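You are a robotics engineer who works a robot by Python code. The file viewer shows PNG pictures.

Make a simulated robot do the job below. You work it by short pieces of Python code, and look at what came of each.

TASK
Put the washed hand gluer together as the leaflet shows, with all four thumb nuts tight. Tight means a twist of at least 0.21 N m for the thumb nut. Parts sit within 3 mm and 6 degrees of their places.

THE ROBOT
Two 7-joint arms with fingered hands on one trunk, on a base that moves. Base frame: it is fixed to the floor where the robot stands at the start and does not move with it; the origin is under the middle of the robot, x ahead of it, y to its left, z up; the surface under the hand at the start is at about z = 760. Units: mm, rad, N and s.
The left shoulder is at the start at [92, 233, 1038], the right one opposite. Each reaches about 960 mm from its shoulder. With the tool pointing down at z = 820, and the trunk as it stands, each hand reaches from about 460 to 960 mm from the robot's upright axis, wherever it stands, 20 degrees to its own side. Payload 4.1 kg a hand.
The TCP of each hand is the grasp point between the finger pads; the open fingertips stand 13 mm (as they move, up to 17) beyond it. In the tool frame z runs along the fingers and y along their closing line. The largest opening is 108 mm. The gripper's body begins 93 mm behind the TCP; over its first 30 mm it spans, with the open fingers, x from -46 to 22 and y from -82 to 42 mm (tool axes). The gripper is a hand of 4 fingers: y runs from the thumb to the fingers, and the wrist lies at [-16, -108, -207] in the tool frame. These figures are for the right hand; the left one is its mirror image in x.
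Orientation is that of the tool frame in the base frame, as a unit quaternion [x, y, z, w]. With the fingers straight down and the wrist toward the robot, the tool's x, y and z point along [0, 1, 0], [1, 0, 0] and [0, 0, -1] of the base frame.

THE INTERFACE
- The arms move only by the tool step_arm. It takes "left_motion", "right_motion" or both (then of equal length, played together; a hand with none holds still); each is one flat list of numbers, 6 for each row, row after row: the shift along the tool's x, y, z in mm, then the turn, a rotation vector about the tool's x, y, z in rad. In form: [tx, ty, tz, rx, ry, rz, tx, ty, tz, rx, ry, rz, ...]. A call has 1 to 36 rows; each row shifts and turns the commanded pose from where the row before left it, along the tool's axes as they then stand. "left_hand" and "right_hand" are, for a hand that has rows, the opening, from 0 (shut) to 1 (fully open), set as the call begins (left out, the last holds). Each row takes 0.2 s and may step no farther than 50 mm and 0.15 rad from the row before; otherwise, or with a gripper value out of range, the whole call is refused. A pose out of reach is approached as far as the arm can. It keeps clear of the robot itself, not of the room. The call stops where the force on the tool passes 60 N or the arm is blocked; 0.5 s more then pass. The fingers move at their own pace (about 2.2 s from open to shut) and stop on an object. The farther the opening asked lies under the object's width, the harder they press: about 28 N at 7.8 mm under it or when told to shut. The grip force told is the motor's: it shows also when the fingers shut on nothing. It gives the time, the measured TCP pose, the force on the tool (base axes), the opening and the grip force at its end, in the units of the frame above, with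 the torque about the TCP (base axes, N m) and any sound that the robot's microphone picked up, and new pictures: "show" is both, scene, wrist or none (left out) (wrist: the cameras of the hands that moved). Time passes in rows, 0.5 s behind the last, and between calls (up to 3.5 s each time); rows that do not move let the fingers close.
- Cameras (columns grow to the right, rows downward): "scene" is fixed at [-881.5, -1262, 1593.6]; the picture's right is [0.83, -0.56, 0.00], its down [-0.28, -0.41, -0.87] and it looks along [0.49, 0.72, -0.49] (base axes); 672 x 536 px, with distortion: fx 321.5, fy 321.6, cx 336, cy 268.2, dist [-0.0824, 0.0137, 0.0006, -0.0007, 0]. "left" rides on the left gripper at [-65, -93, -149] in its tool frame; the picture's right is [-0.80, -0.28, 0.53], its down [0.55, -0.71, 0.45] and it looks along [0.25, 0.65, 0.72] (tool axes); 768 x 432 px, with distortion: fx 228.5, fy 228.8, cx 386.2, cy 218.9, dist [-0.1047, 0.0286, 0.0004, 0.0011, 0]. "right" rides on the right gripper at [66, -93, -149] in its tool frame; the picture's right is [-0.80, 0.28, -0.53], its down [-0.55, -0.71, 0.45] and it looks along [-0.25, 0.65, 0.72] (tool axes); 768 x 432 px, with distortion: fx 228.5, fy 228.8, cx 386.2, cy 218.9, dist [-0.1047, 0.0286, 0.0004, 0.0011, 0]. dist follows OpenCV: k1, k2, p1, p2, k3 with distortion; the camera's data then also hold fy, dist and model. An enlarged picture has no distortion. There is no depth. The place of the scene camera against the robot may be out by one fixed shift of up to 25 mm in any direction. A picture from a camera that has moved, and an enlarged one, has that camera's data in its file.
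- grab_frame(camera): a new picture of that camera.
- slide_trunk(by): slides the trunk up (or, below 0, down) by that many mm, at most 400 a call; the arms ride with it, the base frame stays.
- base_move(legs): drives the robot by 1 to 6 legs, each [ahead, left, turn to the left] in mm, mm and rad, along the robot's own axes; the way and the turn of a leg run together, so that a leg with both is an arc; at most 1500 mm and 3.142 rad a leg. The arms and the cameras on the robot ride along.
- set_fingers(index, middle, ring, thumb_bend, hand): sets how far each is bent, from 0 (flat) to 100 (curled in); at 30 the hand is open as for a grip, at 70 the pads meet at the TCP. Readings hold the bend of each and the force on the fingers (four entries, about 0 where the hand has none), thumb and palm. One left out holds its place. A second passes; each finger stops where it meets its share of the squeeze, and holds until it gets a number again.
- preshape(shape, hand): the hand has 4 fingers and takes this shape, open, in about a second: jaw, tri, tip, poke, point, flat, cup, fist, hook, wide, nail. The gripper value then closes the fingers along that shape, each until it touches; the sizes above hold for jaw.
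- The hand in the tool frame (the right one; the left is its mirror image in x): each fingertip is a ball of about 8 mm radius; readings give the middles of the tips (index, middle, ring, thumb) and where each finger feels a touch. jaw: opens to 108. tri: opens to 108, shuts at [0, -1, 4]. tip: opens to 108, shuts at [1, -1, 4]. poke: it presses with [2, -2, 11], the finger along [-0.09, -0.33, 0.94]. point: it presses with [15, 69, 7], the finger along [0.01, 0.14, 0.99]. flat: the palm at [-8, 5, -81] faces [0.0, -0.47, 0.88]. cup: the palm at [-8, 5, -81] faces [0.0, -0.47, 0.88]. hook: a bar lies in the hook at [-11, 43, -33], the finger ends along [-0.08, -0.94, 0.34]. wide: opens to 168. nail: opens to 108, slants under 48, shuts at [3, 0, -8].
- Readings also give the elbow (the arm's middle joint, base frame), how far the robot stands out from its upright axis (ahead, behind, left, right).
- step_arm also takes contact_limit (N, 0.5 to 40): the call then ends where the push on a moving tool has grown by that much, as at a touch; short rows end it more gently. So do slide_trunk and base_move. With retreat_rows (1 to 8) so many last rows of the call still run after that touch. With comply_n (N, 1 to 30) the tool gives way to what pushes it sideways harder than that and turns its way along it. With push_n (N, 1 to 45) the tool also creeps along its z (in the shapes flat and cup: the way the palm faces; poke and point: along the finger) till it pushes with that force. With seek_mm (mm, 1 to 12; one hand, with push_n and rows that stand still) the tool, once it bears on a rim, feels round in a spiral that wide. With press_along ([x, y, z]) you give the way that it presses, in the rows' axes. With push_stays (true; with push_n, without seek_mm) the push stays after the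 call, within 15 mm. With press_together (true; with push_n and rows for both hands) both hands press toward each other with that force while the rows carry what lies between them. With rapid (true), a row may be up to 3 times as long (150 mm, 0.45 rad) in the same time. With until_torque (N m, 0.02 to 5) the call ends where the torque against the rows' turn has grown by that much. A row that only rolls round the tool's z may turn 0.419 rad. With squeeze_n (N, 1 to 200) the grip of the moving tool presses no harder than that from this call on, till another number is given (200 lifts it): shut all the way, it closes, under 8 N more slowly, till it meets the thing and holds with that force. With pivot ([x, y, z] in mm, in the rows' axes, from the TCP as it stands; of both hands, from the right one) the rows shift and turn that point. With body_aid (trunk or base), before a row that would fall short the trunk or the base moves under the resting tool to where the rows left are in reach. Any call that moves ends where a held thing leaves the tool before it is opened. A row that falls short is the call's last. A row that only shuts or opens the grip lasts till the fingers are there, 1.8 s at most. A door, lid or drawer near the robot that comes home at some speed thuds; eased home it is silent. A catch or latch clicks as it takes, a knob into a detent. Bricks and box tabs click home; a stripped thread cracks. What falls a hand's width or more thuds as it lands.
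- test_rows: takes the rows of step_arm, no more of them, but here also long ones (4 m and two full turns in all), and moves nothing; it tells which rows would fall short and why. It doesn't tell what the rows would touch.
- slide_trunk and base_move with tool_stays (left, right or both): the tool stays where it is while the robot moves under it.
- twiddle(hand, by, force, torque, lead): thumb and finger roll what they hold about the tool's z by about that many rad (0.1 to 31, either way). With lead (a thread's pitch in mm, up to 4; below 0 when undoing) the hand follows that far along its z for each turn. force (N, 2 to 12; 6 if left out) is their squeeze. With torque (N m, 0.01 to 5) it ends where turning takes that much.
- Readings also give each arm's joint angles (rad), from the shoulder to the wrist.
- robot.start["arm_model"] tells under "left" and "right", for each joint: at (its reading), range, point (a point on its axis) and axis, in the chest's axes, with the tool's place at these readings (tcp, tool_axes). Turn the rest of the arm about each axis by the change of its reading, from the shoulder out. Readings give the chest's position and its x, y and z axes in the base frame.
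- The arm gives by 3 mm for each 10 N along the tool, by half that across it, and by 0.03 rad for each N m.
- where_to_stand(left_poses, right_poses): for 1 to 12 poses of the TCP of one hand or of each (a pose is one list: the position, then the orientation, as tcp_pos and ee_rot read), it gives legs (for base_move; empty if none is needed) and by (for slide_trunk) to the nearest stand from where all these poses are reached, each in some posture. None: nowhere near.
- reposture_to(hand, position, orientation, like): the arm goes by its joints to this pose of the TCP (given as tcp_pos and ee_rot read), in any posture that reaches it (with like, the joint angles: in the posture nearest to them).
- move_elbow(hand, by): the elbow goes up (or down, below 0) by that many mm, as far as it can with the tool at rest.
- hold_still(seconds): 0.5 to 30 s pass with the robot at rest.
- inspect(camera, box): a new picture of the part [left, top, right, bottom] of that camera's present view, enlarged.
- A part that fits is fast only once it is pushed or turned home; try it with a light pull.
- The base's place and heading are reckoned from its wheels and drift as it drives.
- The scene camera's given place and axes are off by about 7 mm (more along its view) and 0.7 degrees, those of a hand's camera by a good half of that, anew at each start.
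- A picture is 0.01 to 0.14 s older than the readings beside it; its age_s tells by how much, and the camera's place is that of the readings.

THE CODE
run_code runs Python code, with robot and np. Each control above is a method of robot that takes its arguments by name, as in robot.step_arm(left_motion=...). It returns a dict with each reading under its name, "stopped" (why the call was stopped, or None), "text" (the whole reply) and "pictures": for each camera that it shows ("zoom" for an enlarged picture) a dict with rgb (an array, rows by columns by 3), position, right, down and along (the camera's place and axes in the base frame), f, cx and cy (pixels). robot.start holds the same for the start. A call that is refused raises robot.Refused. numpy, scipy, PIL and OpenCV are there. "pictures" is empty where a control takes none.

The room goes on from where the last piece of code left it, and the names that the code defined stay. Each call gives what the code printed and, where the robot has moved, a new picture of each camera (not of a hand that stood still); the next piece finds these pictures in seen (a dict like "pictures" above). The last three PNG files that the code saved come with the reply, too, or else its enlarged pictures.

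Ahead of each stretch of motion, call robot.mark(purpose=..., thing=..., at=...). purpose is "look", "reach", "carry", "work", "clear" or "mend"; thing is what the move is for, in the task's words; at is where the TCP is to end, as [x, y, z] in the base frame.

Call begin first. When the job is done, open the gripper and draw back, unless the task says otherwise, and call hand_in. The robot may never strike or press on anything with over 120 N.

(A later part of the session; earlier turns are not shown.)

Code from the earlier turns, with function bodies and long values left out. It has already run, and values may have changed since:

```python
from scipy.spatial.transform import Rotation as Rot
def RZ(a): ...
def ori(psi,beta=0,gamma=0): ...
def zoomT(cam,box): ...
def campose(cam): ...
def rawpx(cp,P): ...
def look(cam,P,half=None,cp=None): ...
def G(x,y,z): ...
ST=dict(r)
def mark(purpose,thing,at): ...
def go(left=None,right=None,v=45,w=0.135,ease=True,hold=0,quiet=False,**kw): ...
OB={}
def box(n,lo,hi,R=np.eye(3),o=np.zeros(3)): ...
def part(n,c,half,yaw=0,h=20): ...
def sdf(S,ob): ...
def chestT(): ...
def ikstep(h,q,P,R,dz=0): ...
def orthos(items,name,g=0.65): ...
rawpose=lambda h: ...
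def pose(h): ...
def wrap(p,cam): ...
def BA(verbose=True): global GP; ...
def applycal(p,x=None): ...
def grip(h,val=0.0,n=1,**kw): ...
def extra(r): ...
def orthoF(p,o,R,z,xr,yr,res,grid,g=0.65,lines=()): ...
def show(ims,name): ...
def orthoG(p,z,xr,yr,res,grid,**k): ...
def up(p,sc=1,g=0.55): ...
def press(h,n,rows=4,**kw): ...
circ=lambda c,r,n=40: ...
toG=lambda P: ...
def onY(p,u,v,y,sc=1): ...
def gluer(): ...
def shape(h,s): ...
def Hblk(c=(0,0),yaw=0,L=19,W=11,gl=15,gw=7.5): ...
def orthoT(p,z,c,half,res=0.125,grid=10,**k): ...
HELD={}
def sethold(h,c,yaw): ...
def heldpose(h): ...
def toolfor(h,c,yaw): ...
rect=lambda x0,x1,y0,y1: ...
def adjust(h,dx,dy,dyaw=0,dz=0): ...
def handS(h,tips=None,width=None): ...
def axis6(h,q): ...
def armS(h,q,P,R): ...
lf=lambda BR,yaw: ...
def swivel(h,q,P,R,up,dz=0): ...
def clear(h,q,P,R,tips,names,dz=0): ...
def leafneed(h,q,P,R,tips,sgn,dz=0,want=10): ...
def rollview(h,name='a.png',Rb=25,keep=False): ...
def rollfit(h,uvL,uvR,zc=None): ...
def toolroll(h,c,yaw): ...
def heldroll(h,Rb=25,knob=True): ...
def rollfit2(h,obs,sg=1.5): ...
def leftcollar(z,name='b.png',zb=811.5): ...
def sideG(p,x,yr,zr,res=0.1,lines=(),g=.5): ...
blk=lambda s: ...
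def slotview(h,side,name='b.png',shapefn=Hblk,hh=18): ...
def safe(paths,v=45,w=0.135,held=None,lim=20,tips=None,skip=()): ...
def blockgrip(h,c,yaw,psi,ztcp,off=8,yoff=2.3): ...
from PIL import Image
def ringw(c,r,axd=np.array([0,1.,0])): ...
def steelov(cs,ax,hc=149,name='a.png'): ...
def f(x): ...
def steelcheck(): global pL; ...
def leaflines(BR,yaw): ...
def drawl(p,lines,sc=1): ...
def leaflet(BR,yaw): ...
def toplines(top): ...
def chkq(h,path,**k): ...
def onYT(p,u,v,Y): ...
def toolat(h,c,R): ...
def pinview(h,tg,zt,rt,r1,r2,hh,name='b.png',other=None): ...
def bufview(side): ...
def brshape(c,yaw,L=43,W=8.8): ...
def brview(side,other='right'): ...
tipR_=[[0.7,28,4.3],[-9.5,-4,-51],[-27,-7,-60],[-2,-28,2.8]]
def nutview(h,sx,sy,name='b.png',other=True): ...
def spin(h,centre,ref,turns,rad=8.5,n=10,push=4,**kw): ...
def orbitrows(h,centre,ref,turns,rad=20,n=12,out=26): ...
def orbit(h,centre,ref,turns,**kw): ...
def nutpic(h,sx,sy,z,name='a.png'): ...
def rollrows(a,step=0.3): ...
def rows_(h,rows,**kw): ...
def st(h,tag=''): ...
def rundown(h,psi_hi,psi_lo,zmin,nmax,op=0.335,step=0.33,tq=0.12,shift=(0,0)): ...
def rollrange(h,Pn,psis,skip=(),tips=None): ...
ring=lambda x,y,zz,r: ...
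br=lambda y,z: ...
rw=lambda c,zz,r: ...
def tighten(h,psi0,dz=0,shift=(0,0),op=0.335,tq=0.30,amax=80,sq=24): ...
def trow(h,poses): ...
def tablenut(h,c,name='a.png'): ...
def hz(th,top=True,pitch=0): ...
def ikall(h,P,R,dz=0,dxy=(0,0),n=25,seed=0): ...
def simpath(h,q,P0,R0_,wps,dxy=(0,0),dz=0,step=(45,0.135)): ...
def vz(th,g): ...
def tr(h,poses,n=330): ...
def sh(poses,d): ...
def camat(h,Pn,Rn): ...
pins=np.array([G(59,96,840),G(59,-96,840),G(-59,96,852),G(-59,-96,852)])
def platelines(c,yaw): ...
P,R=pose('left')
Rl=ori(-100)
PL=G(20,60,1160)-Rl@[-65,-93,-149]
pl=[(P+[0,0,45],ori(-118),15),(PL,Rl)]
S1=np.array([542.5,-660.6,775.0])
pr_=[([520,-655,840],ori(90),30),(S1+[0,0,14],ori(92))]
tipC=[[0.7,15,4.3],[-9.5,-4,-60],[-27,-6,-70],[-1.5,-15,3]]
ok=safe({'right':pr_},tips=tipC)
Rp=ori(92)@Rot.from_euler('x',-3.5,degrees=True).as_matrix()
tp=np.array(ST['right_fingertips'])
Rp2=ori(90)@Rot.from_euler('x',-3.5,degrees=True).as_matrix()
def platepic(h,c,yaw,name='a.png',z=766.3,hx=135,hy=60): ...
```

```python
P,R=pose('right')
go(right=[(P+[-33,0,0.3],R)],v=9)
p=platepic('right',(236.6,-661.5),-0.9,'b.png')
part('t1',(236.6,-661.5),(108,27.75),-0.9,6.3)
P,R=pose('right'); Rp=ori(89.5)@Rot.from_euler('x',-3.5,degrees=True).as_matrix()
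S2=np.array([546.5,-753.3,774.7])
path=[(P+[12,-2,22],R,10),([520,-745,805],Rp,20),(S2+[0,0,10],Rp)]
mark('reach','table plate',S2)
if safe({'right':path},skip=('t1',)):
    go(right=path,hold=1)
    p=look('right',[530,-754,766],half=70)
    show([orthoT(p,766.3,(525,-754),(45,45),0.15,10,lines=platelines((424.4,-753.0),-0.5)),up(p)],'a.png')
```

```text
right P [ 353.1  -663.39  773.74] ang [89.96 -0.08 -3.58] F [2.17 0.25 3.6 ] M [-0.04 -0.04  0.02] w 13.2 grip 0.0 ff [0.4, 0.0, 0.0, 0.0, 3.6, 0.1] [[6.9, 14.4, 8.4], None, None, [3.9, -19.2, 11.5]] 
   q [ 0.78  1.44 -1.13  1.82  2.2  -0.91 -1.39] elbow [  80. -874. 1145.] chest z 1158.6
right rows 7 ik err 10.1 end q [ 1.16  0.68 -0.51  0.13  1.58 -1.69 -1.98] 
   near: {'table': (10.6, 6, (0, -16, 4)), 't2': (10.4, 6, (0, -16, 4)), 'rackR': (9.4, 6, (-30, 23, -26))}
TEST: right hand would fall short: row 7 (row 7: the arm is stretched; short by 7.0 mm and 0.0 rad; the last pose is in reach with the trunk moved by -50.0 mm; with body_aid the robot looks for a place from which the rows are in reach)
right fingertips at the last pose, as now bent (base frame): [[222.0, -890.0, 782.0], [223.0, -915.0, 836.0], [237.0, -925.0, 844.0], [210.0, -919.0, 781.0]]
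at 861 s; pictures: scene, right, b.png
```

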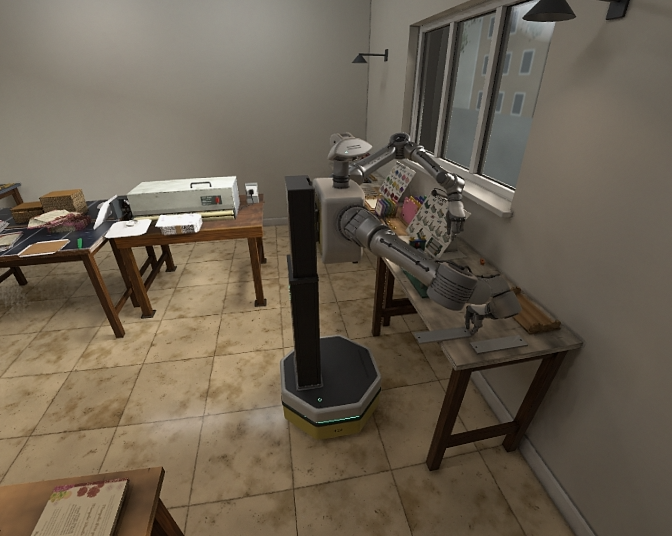

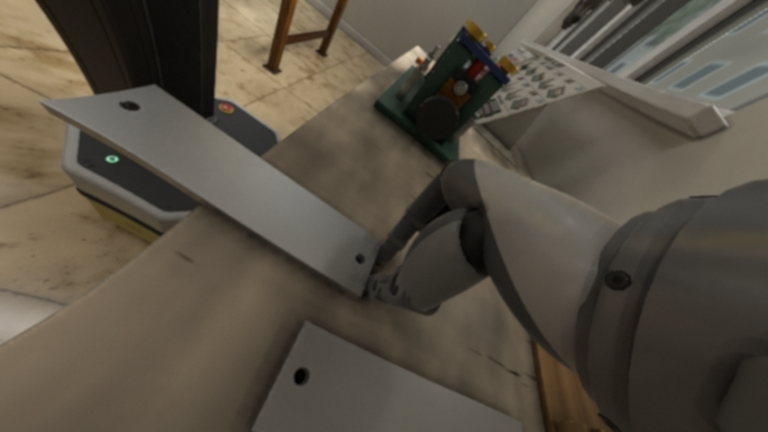

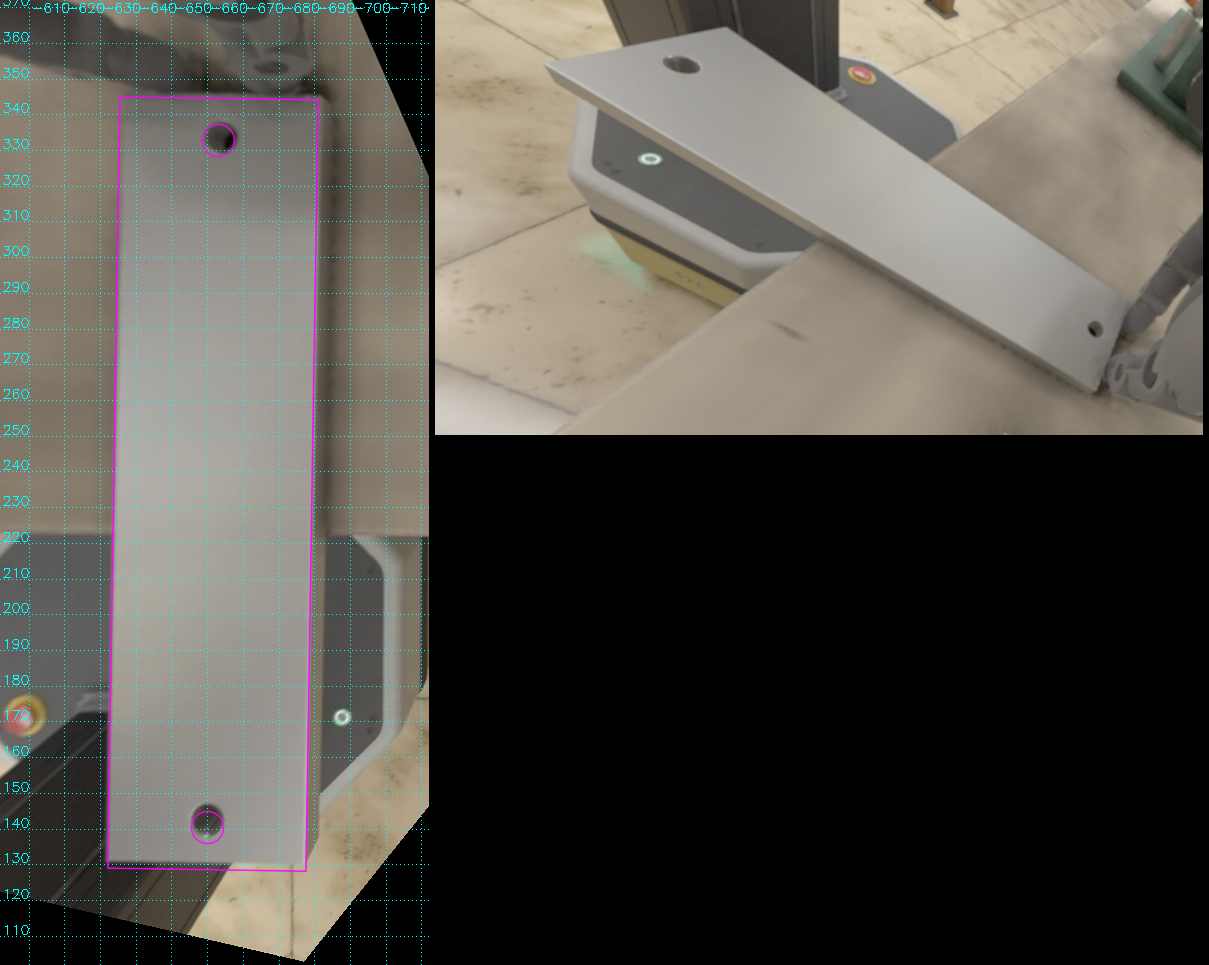

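```python
part('t1',(238,-661.7),(108,27.75),-0.9,6.3)
P,R=pose('right'); Rp=ori(89.5,-15,-3.5)
S2=np.array([545.0,-753.3,774.7])
path=[(P+[12,-2,22],R,10),([515,-742,805],Rp,20),(S2+[0,0,9],Rp)]
print(tr('right',[(a[0],a[1]) for a in path]+[(S2,Rp)]))
if safe({'right':path},skip=('t1',)):
    go(right=path,hold=1)
    p=look('right',[530,-754,766],half=70)
    show([orthoT(p,766.3,(525,-754),(45,45),0.15,10,lines=platelines((424.4,-753.0),-0.5)),up(p)],'a.png')
```

```text
every row is in reach 
right rows 7 ik err 0.3 end q [ 0.91  1.06 -0.92  0.94  2.16 -1.24 -1.84] 
   near: {'table': (9.8, 6, (0, -16, 4)), 't2': (9.7, 6, (0, -16, 4)), 'rackR': (19.4, 6, (-30, 23, -26))}
right P [ 544.3  -753.03  783.3 ] ang [ 89.53 -14.79  -3.46] F [-0.08  0.18  0.2 ] M [ 0.01  0.   -0.02] w 12.5 grip 0.2 ff [0.0, 0.0, 0.0, 0.1, 0.0, 0.0]  
   q [ 0.93  1.09 -0.97  0.98  2.2  -1.21 -1.83] elbow [ 183. -805. 1089.] chest z 1158.0
at 863 s; pictures: scene, right, a.png
```

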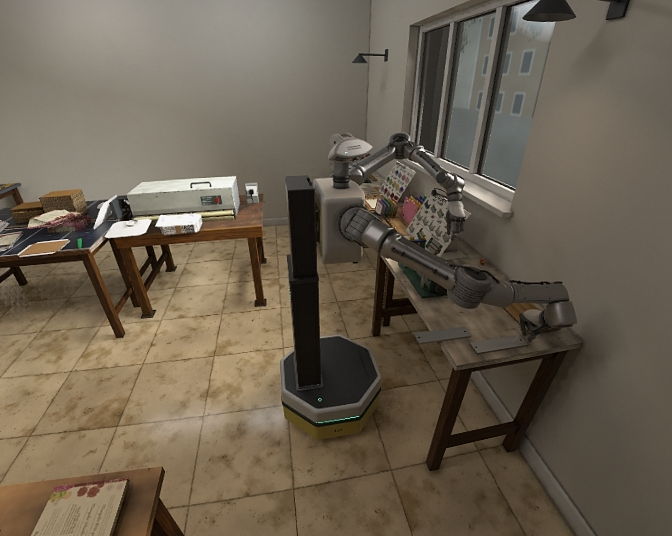

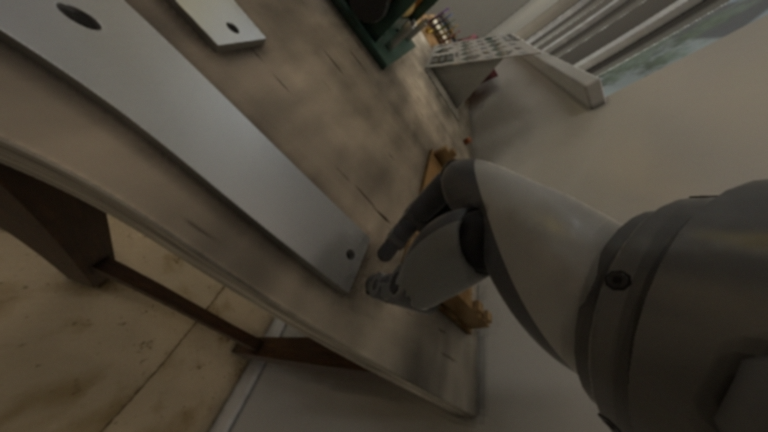

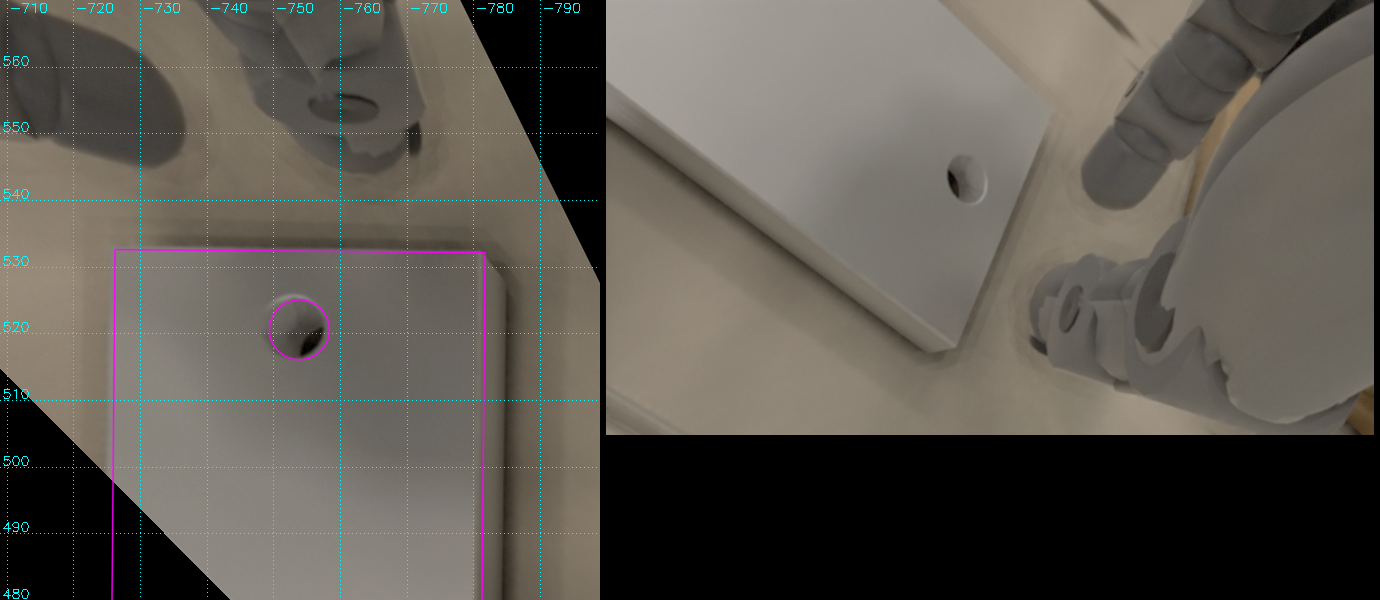

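```python
go(right=[([543,-752.5,774.2],Rp)],v=3,contact_limit=3,quiet=True); st('right')
mark('work','table plate',[352,-752,774.3])
go(right=[([533,-752.5,774.2],Rp,0),([380,-752,774.3],ori(90.5,0,-3.5))],v=15)
p=platepic('right',(380-7.3-108,-752),0)
```

```text
t 864.6 G [ 200.5 -495.6  774.5] ang [ 89.5 -15.   -3.4] F [0.9, 0.3, 1.4] M [-0.03, 0.01, -0.01] w 12.4 g 0.0  
right P [ 380.43 -750.94  773.59] ang [90.47 -0.09 -3.46] F [1.16 0.59 2.  ] M [-0.02  0.    0.02] w 14.4 grip 0.7 ff [0.4, 0.1, 0.1, 0.0, 1.4, 0.0] [[7.8, 13.4, 7.0], None, None, [4.7, -17.2, 10.9]] 
   q [ 0.78  1.41 -1.09  1.51  2.31 -1.13 -1.62] elbow [  92. -868. 1134.] chest z 1154.0
at 868 s; pictures: scene, right, a.png
```

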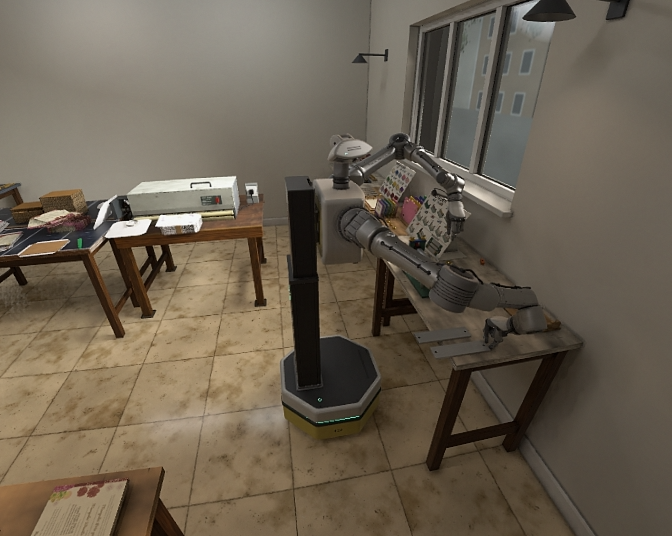

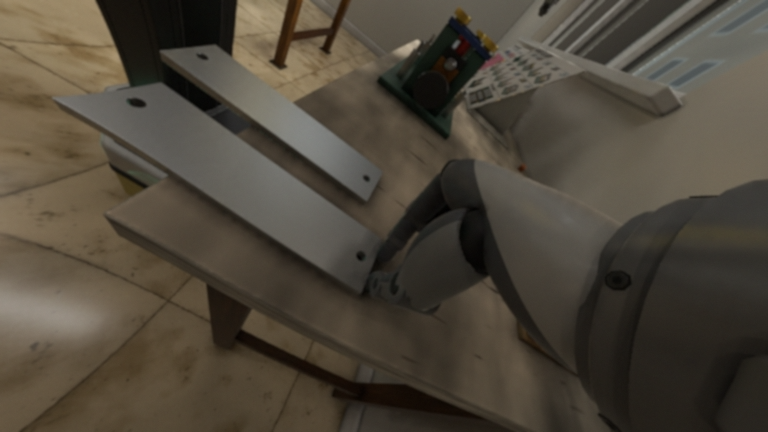

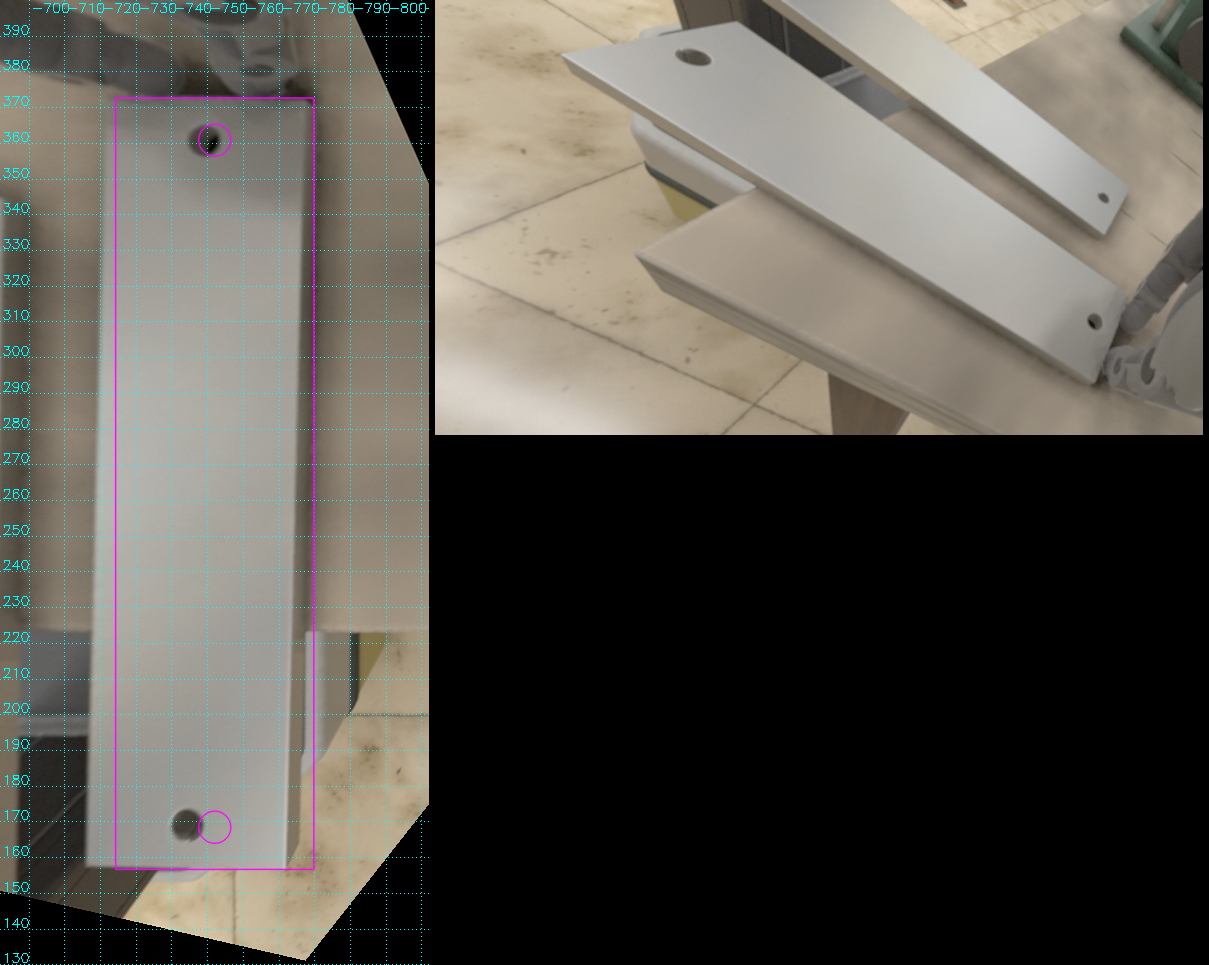

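```python
P,R=pose('right')
go(right=[(P+[-28.5,0,0.6],R)],v=9)
p=platepic('right',(236.6,-746.3),-1.4,'b.png')
def rollpath(P0,Ra,P1,Rb,sign,n=6,via=None):
    """roll about the line wrist->TCP while that line swings the short way"""
    a=np.array([16,108,207.]); a/=np.linalg.norm(a); a0,a1=Ra@a,Rb@a
    ax=np.cross(a0,a1); sw=ax/np.linalg.norm(ax)*np.arctan2(np.linalg.norm(ax),a0@a1)
    phi=Rot.from_matrix(Ra.T@Rot.from_rotvec(-sw).as_matrix()@Rb).as_rotvec()@a
    if phi*sign<0: phi+=sign*2*np.pi
    print('roll',np.degrees(phi).round(),'swing',np.degrees(np.linalg.norm(sw)).round())
    out=[]
    for t in np.linspace(0,1,n+1)[1:]:
        p=(1-t)**2*np.array(P0)+2*t*(1-t)*np.array(via)+t*t*np.array(P1)
        out.append((p,Rot.from_rotvec(sw*t).as_matrix()@Ra@Rot.from_rotvec(a*phi*t).as_matrix(),100))
    return out
part('t2',(236.6,-746.3),(108,27.75),-1.4,6.3)
P,R=pose('right'); Pu=P+[12,0,32]
Rg=hz(58.6); Pg=np.array([195.0,-738.5,763.1]); Ppre=Pg-78*Rg[:,2]
tipJ35=[[9,27,4],[-10,27,4],[-28,27,0],[-2,-27,3]]
path=[(Pu,R,10)]+rollpath(Pu,R,Ppre,Rg,+1,8,via=[215,-905,905])
print(tr('right',[(a[0],a[1]) for a in path]+[(Pg,Rg)]))
print(chkq('right',path,tips=tipJ35,lim=40,arm=False))
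```

```text
right P [ 352.34 -750.5   774.24] ang [90.41 -0.09 -3.51] F [1.17 0.05 0.8 ] M [0.01 0.02 0.02] w 14.4 grip 1.0 ff [0.5, 0.0, 0.0, 0.0, 0.2, 0.1] [[7.3, 13.1, 7.4], None, None, None] 
   q [ 0.73  1.47 -1.08  1.61  2.33 -1.08 -1.62] elbow [  67. -881. 1146.] chest z 1154.0
roll 203.0 swing 43.0
every row is in reach 
right rows 30 ik err 0 end q [ 0.73  1.47 -1.08  1.61  2.33 -1.08 -1.62]     near: {'table': (13.4, 0, (-2, -27, 5)), 't1': (28.7, 0, (9, 27, 6)), 't2': (10.2, 0, (9, 27, 6))}
at 869 s; pictures: scene, right, b.png
```

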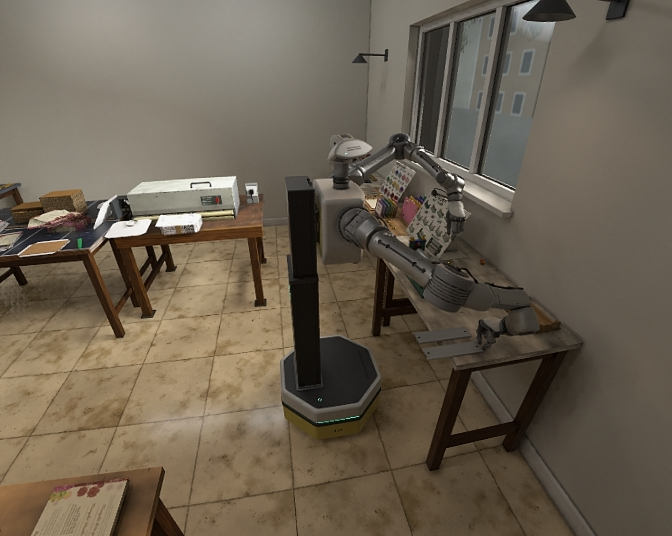

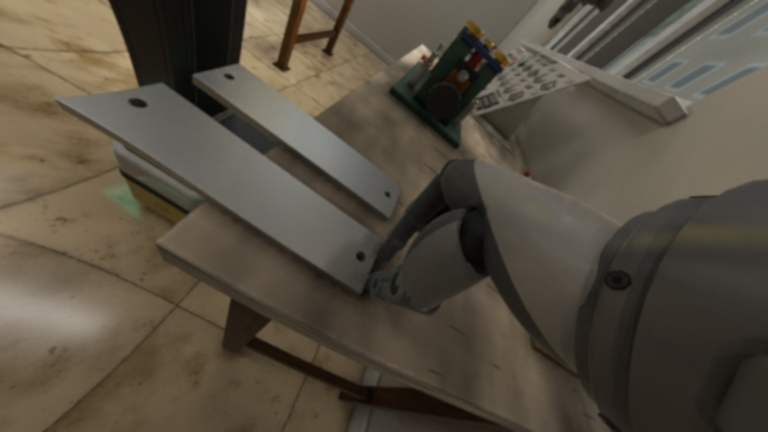

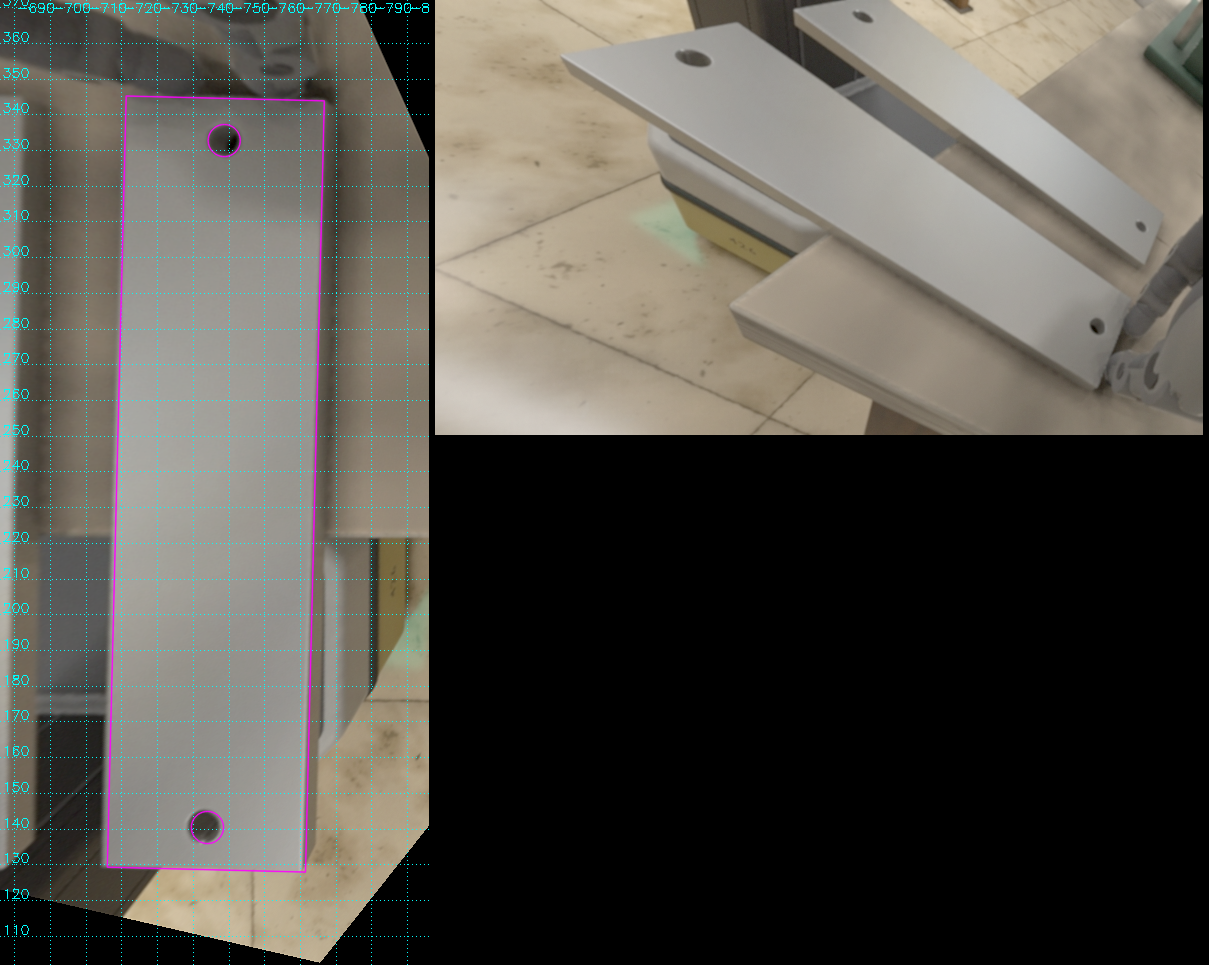

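```python
backp=[(Pg+[0,0,80],Rg),([400,-600,900],hz(105)),(G(110,-60,880),hz(148)),(G(52,-41,836),hz(150))]
print(tr('right',[(a[0],a[1]) for a in path]+[(Pg,Rg)]+backp))
mark('reach','table plate',Pg)
go(right=[(P+[5,0,6],R,4),(Pu,R)],v=22,quiet=True); shape('right','jaw')
P1,R1=pose('right')
path=rollpath(P1,R1,Ppre,Rg,+1,8,via=[215,-905,905])
if safe({'right':path},w=0.145,tips=tipJ35):
    go(right=path,w=0.145,right_hand=0.30,hold=1); print(ST['right_fingertips'])
```

```text
every row is in reach 
roll 203.0 swing 43.0
right rows 27 ik err 1.3 end q [-0.71  1.43 -0.02  1.65  2.67 -0.9   1.14] 
   near: {}
right P [ 154.17 -804.52  761.91] ang [-121.38    0.04   90.14] F [ 1.45  0.17 -0.2 ] M [ 0.03 -0.01  0.01] w 34.0 grip 0.0 ff [0.0, 0.1, 0.1, 0.0, 0.0, 0.0]  
   q [-0.73  1.35  0.07  1.68  2.54 -0.93  1.24] elbow [-192. -879. 1114.] chest z 1162.9
[[8.1, 24.9, 3.7], [-10.1, 24.1, 4.0], [-27.3, 25.1, 0.2], [-2.4, -24.2, 3.2]]
at 877 s; pictures: scene, right
```

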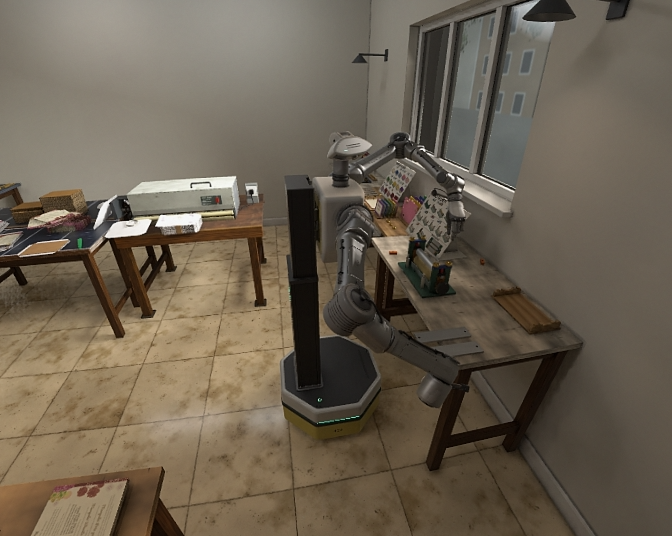

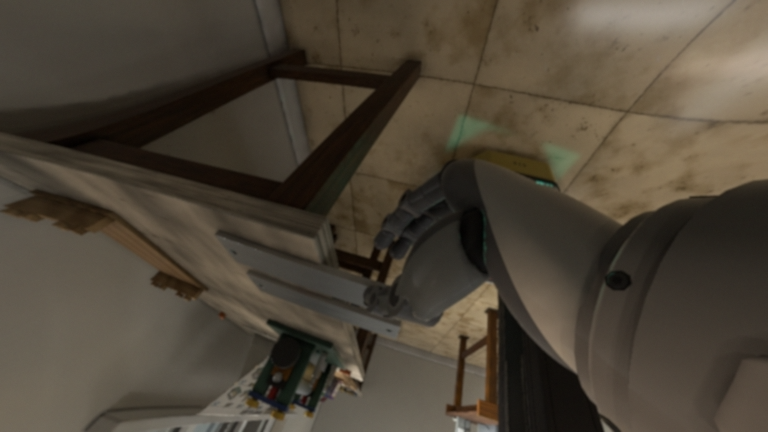

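```python
def plate3(c,Rp):
    """outline of a plate with middle c (mid thickness) and axes Rp (x long)"""
    L=[]
    for z in(-3.15,3.15): L.append([c+Rp@[a,b,z] for a,b in rect(-108,108,-27.75,27.75)])
    for s in(-96.2,96.2): L.append([c+Rp@[a,b,3.15] for a,b in circ((s,0),4.5)])
    return L
p=look('right',[230,-760,760],half=130)
L=plate3(np.array([236.6,-746.0,763.15]),RZ(-1.4))+plate3(np.array([238,-661.7,763.15]),RZ(-0.9))+[[[219.5,-600,760],[219.5,-815,760],[400,-815,760]],[[219.5,-600,730],[219.5,-815,730],[400,-815,730]]]
Image.fromarray(drawl(p,L,2)[::-1,::-1]).save('a.png')
```

```text
at 877 s; pictures: a.png
```

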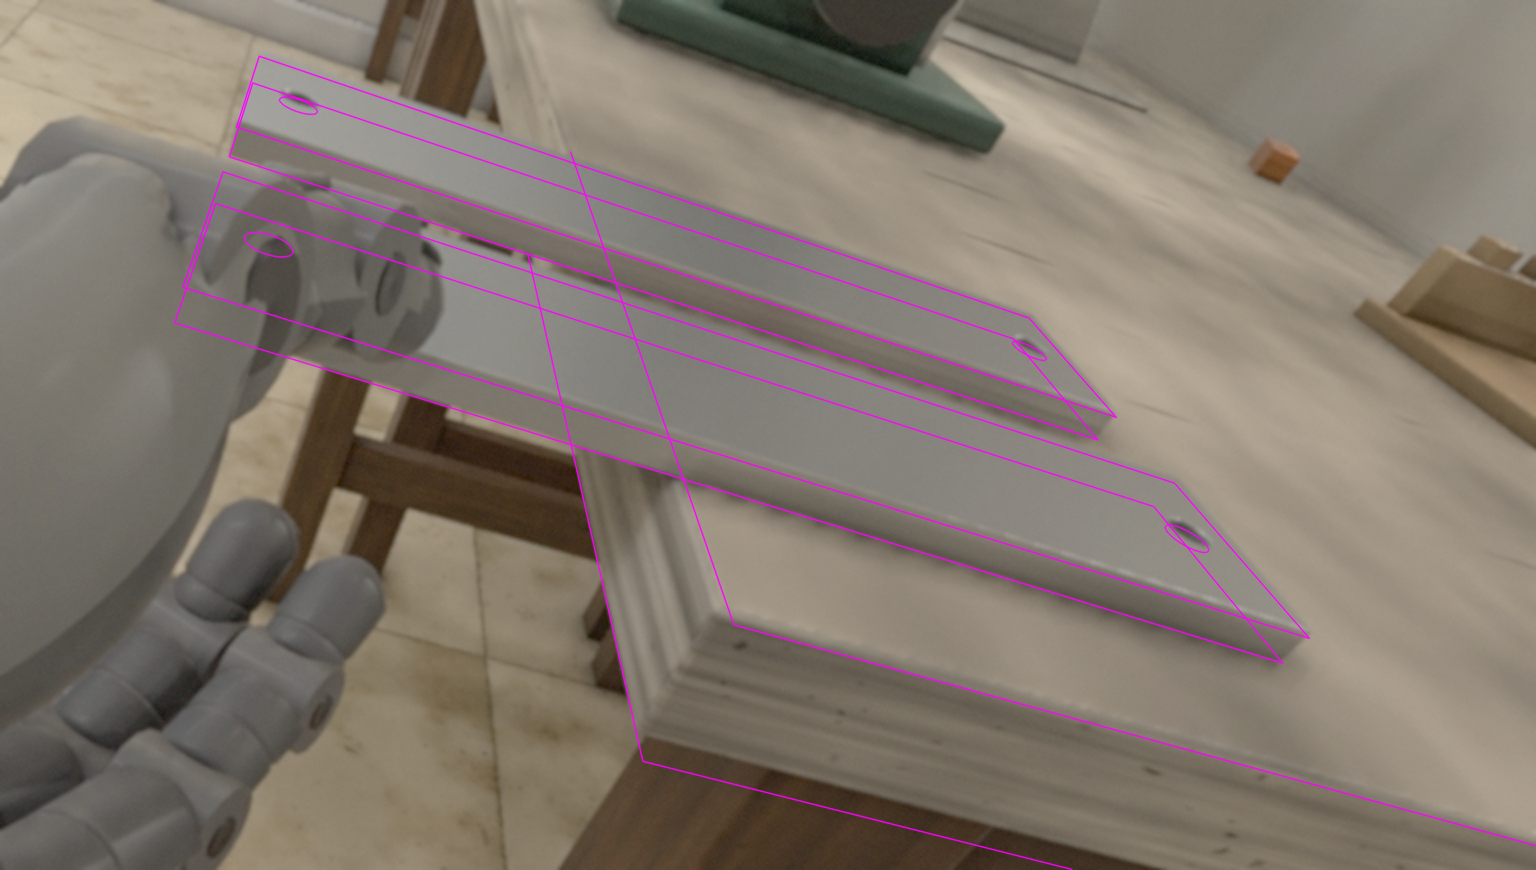

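```python
Pg=np.array([194.3,-738.7,763.0])
go(right=[(Pg-14*Rg[:,2],Rg)],v=26,quiet=True)
r=go(right=[(Pg,Rg)],v=5,contact_limit=3)
p=look('right',[215,-750,760],half=90); Image.fromarray(drawl(p,L,1.5)[::-1,::-1]).save('b.png')
if not r['stopped']:
    grip('right',0.0,n=6,squeeze_n=26)
    p=look('right',[230,-750,760],half=130); Image.fromarray(drawl(p,L,2)[::-1,::-1]).save('a.png')
```

```text
right P [ 194.79 -738.88  762.2 ] ang [-121.27    0.04   90.1 ] F [-0.48 -0.41 -0.5 ] M [ 0.03 -0.03 -0.01] w 34.0 grip 0.1 ff [0.0, 0.1, 0.0, 0.1, 0.0, 0.0]  
   q [-0.67  1.36  0.02  1.89  2.42 -0.74  1.43] elbow [-181. -886. 1105.] chest z 1160.9
right P [ 194.69 -738.82  761.92] ang [-121.28    0.02   90.06] F [ 1.03  0.64 -0.1 ] M [-0.03  0.05  0.01] w 0.0 grip 26.2 ff [15.7, 8.2, 2.5, 0.0, 25.3, 0.0] [[9.3, 1.9, 4.4], [-9.3, 1.1, 5.5], [-27.8, 0.8, -0.5], [0.8, -5.2, 2.4]] 
   q [-0.67  1.36  0.02  1.89  2.42 -0.73  1.43] elbow [-179. -884. 1105.] chest z 1160.9
   tips [[9.3, 5.8, 5.1], [-9.3, 7.0, 4.5], [-27.3, 7.1, -0.9], [1.4, -12.1, 3.6]]
at 883 s; pictures: scene, right, b.png, a.png
```

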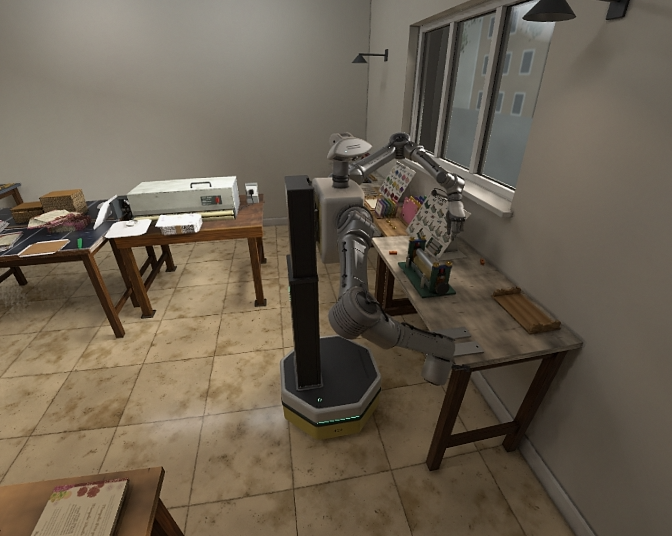

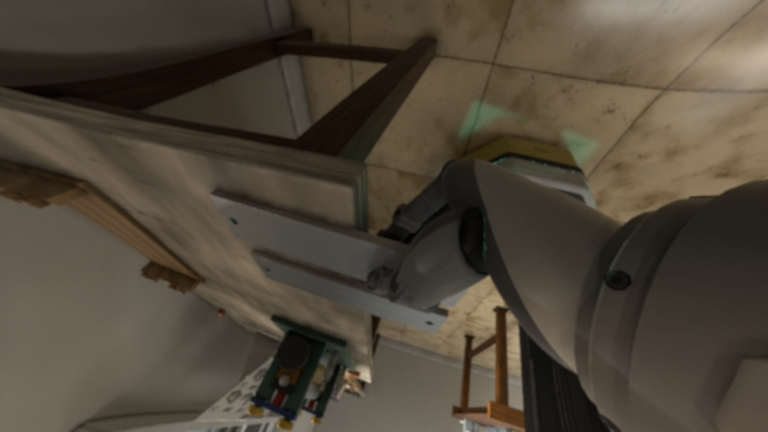

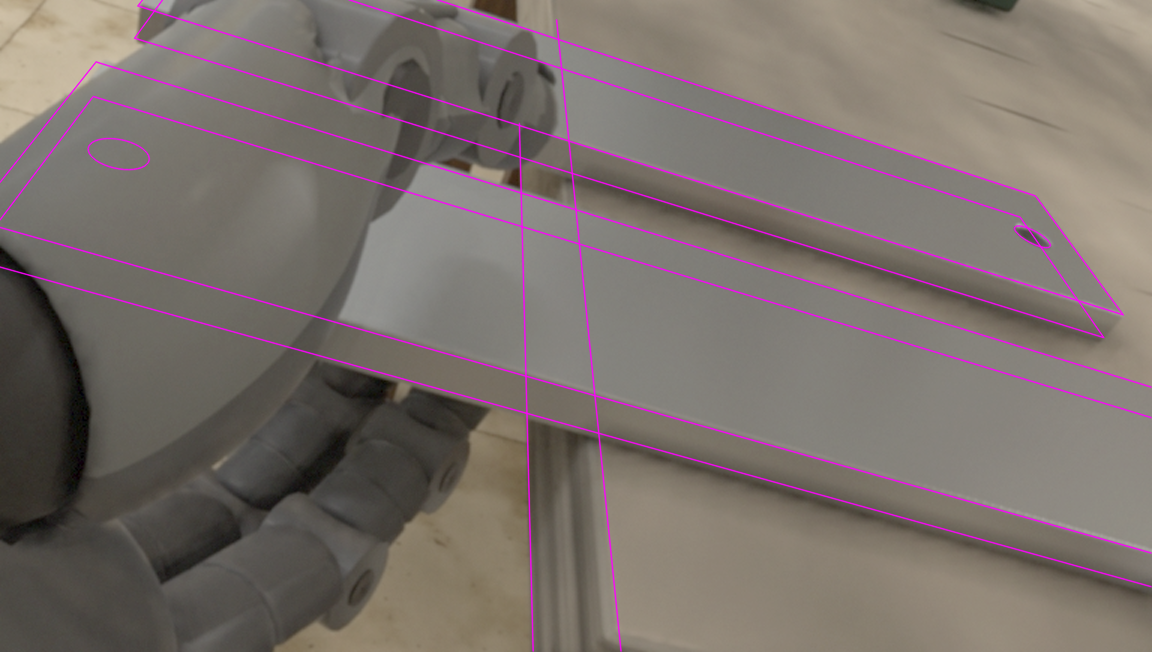

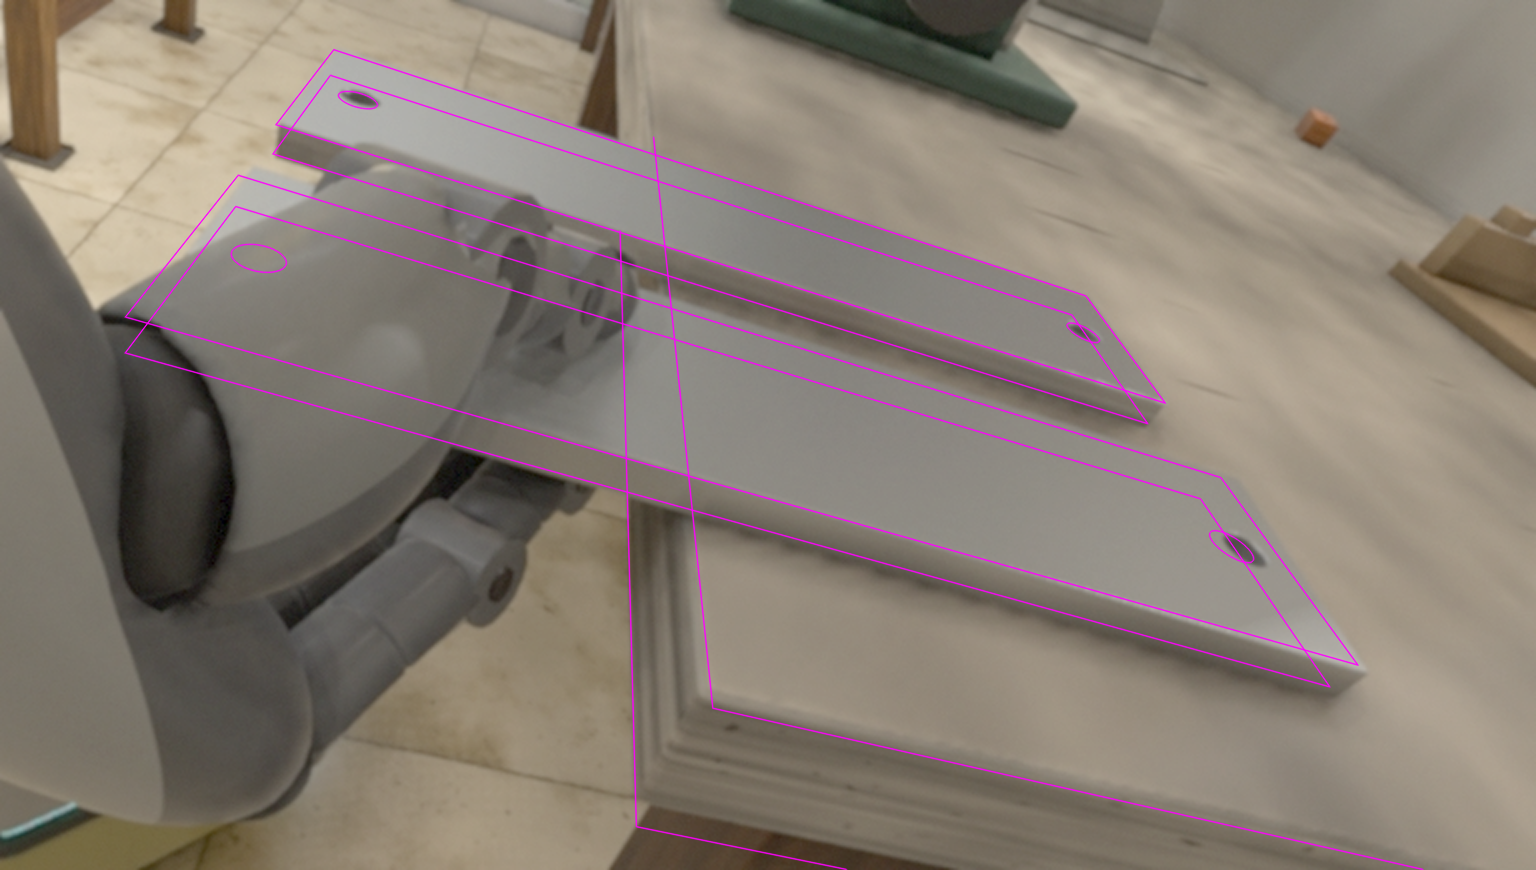

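```python
sethold('right',[238.0,-746.0,763.3],-1.7); OB.pop('t2',None)
P,R=pose('right')
mark('carry','table plate',G(52,-42,836))
go(right=[(P+[0,0,32],R)],v=9,hold=2)
c,Rp_=heldpose('right'); print(ST['right_fingertips'])
p=look('right',c,half=135); Image.fromarray(drawl(p,plate3(c,Rp_),2)[::-1,::-1]).save('a.png')
```

```text
held at [40.74 -1.35 16.35]
right P [ 195.01 -737.78  794.16] ang [-121.31   -0.06   90.06] F [-0.48 -0.41 -1.9 ] M [0.03 0.15 0.01] w 0.0 grip 26.0 ff [18.7, 8.1, 2.2, 0.0, 26.4, 0.0] [[9.7, 1.8, 4.7], [-9.1, 0.6, 4.1], [-27.1, 0.7, -1.2], [-0.2, -5.6, 2.3]] 
   q [-0.77  1.41  0.13  1.94  2.46 -0.73  1.45] elbow [-180. -886. 1132.] chest z 1160.9
[[9.6, 6.2, 4.5], [-9.3, 7.0, 4.5], [-27.2, 6.7, -0.1], [0.6, -10.7, 2.7]]
at 885 s; pictures: scene, right, a.png
```

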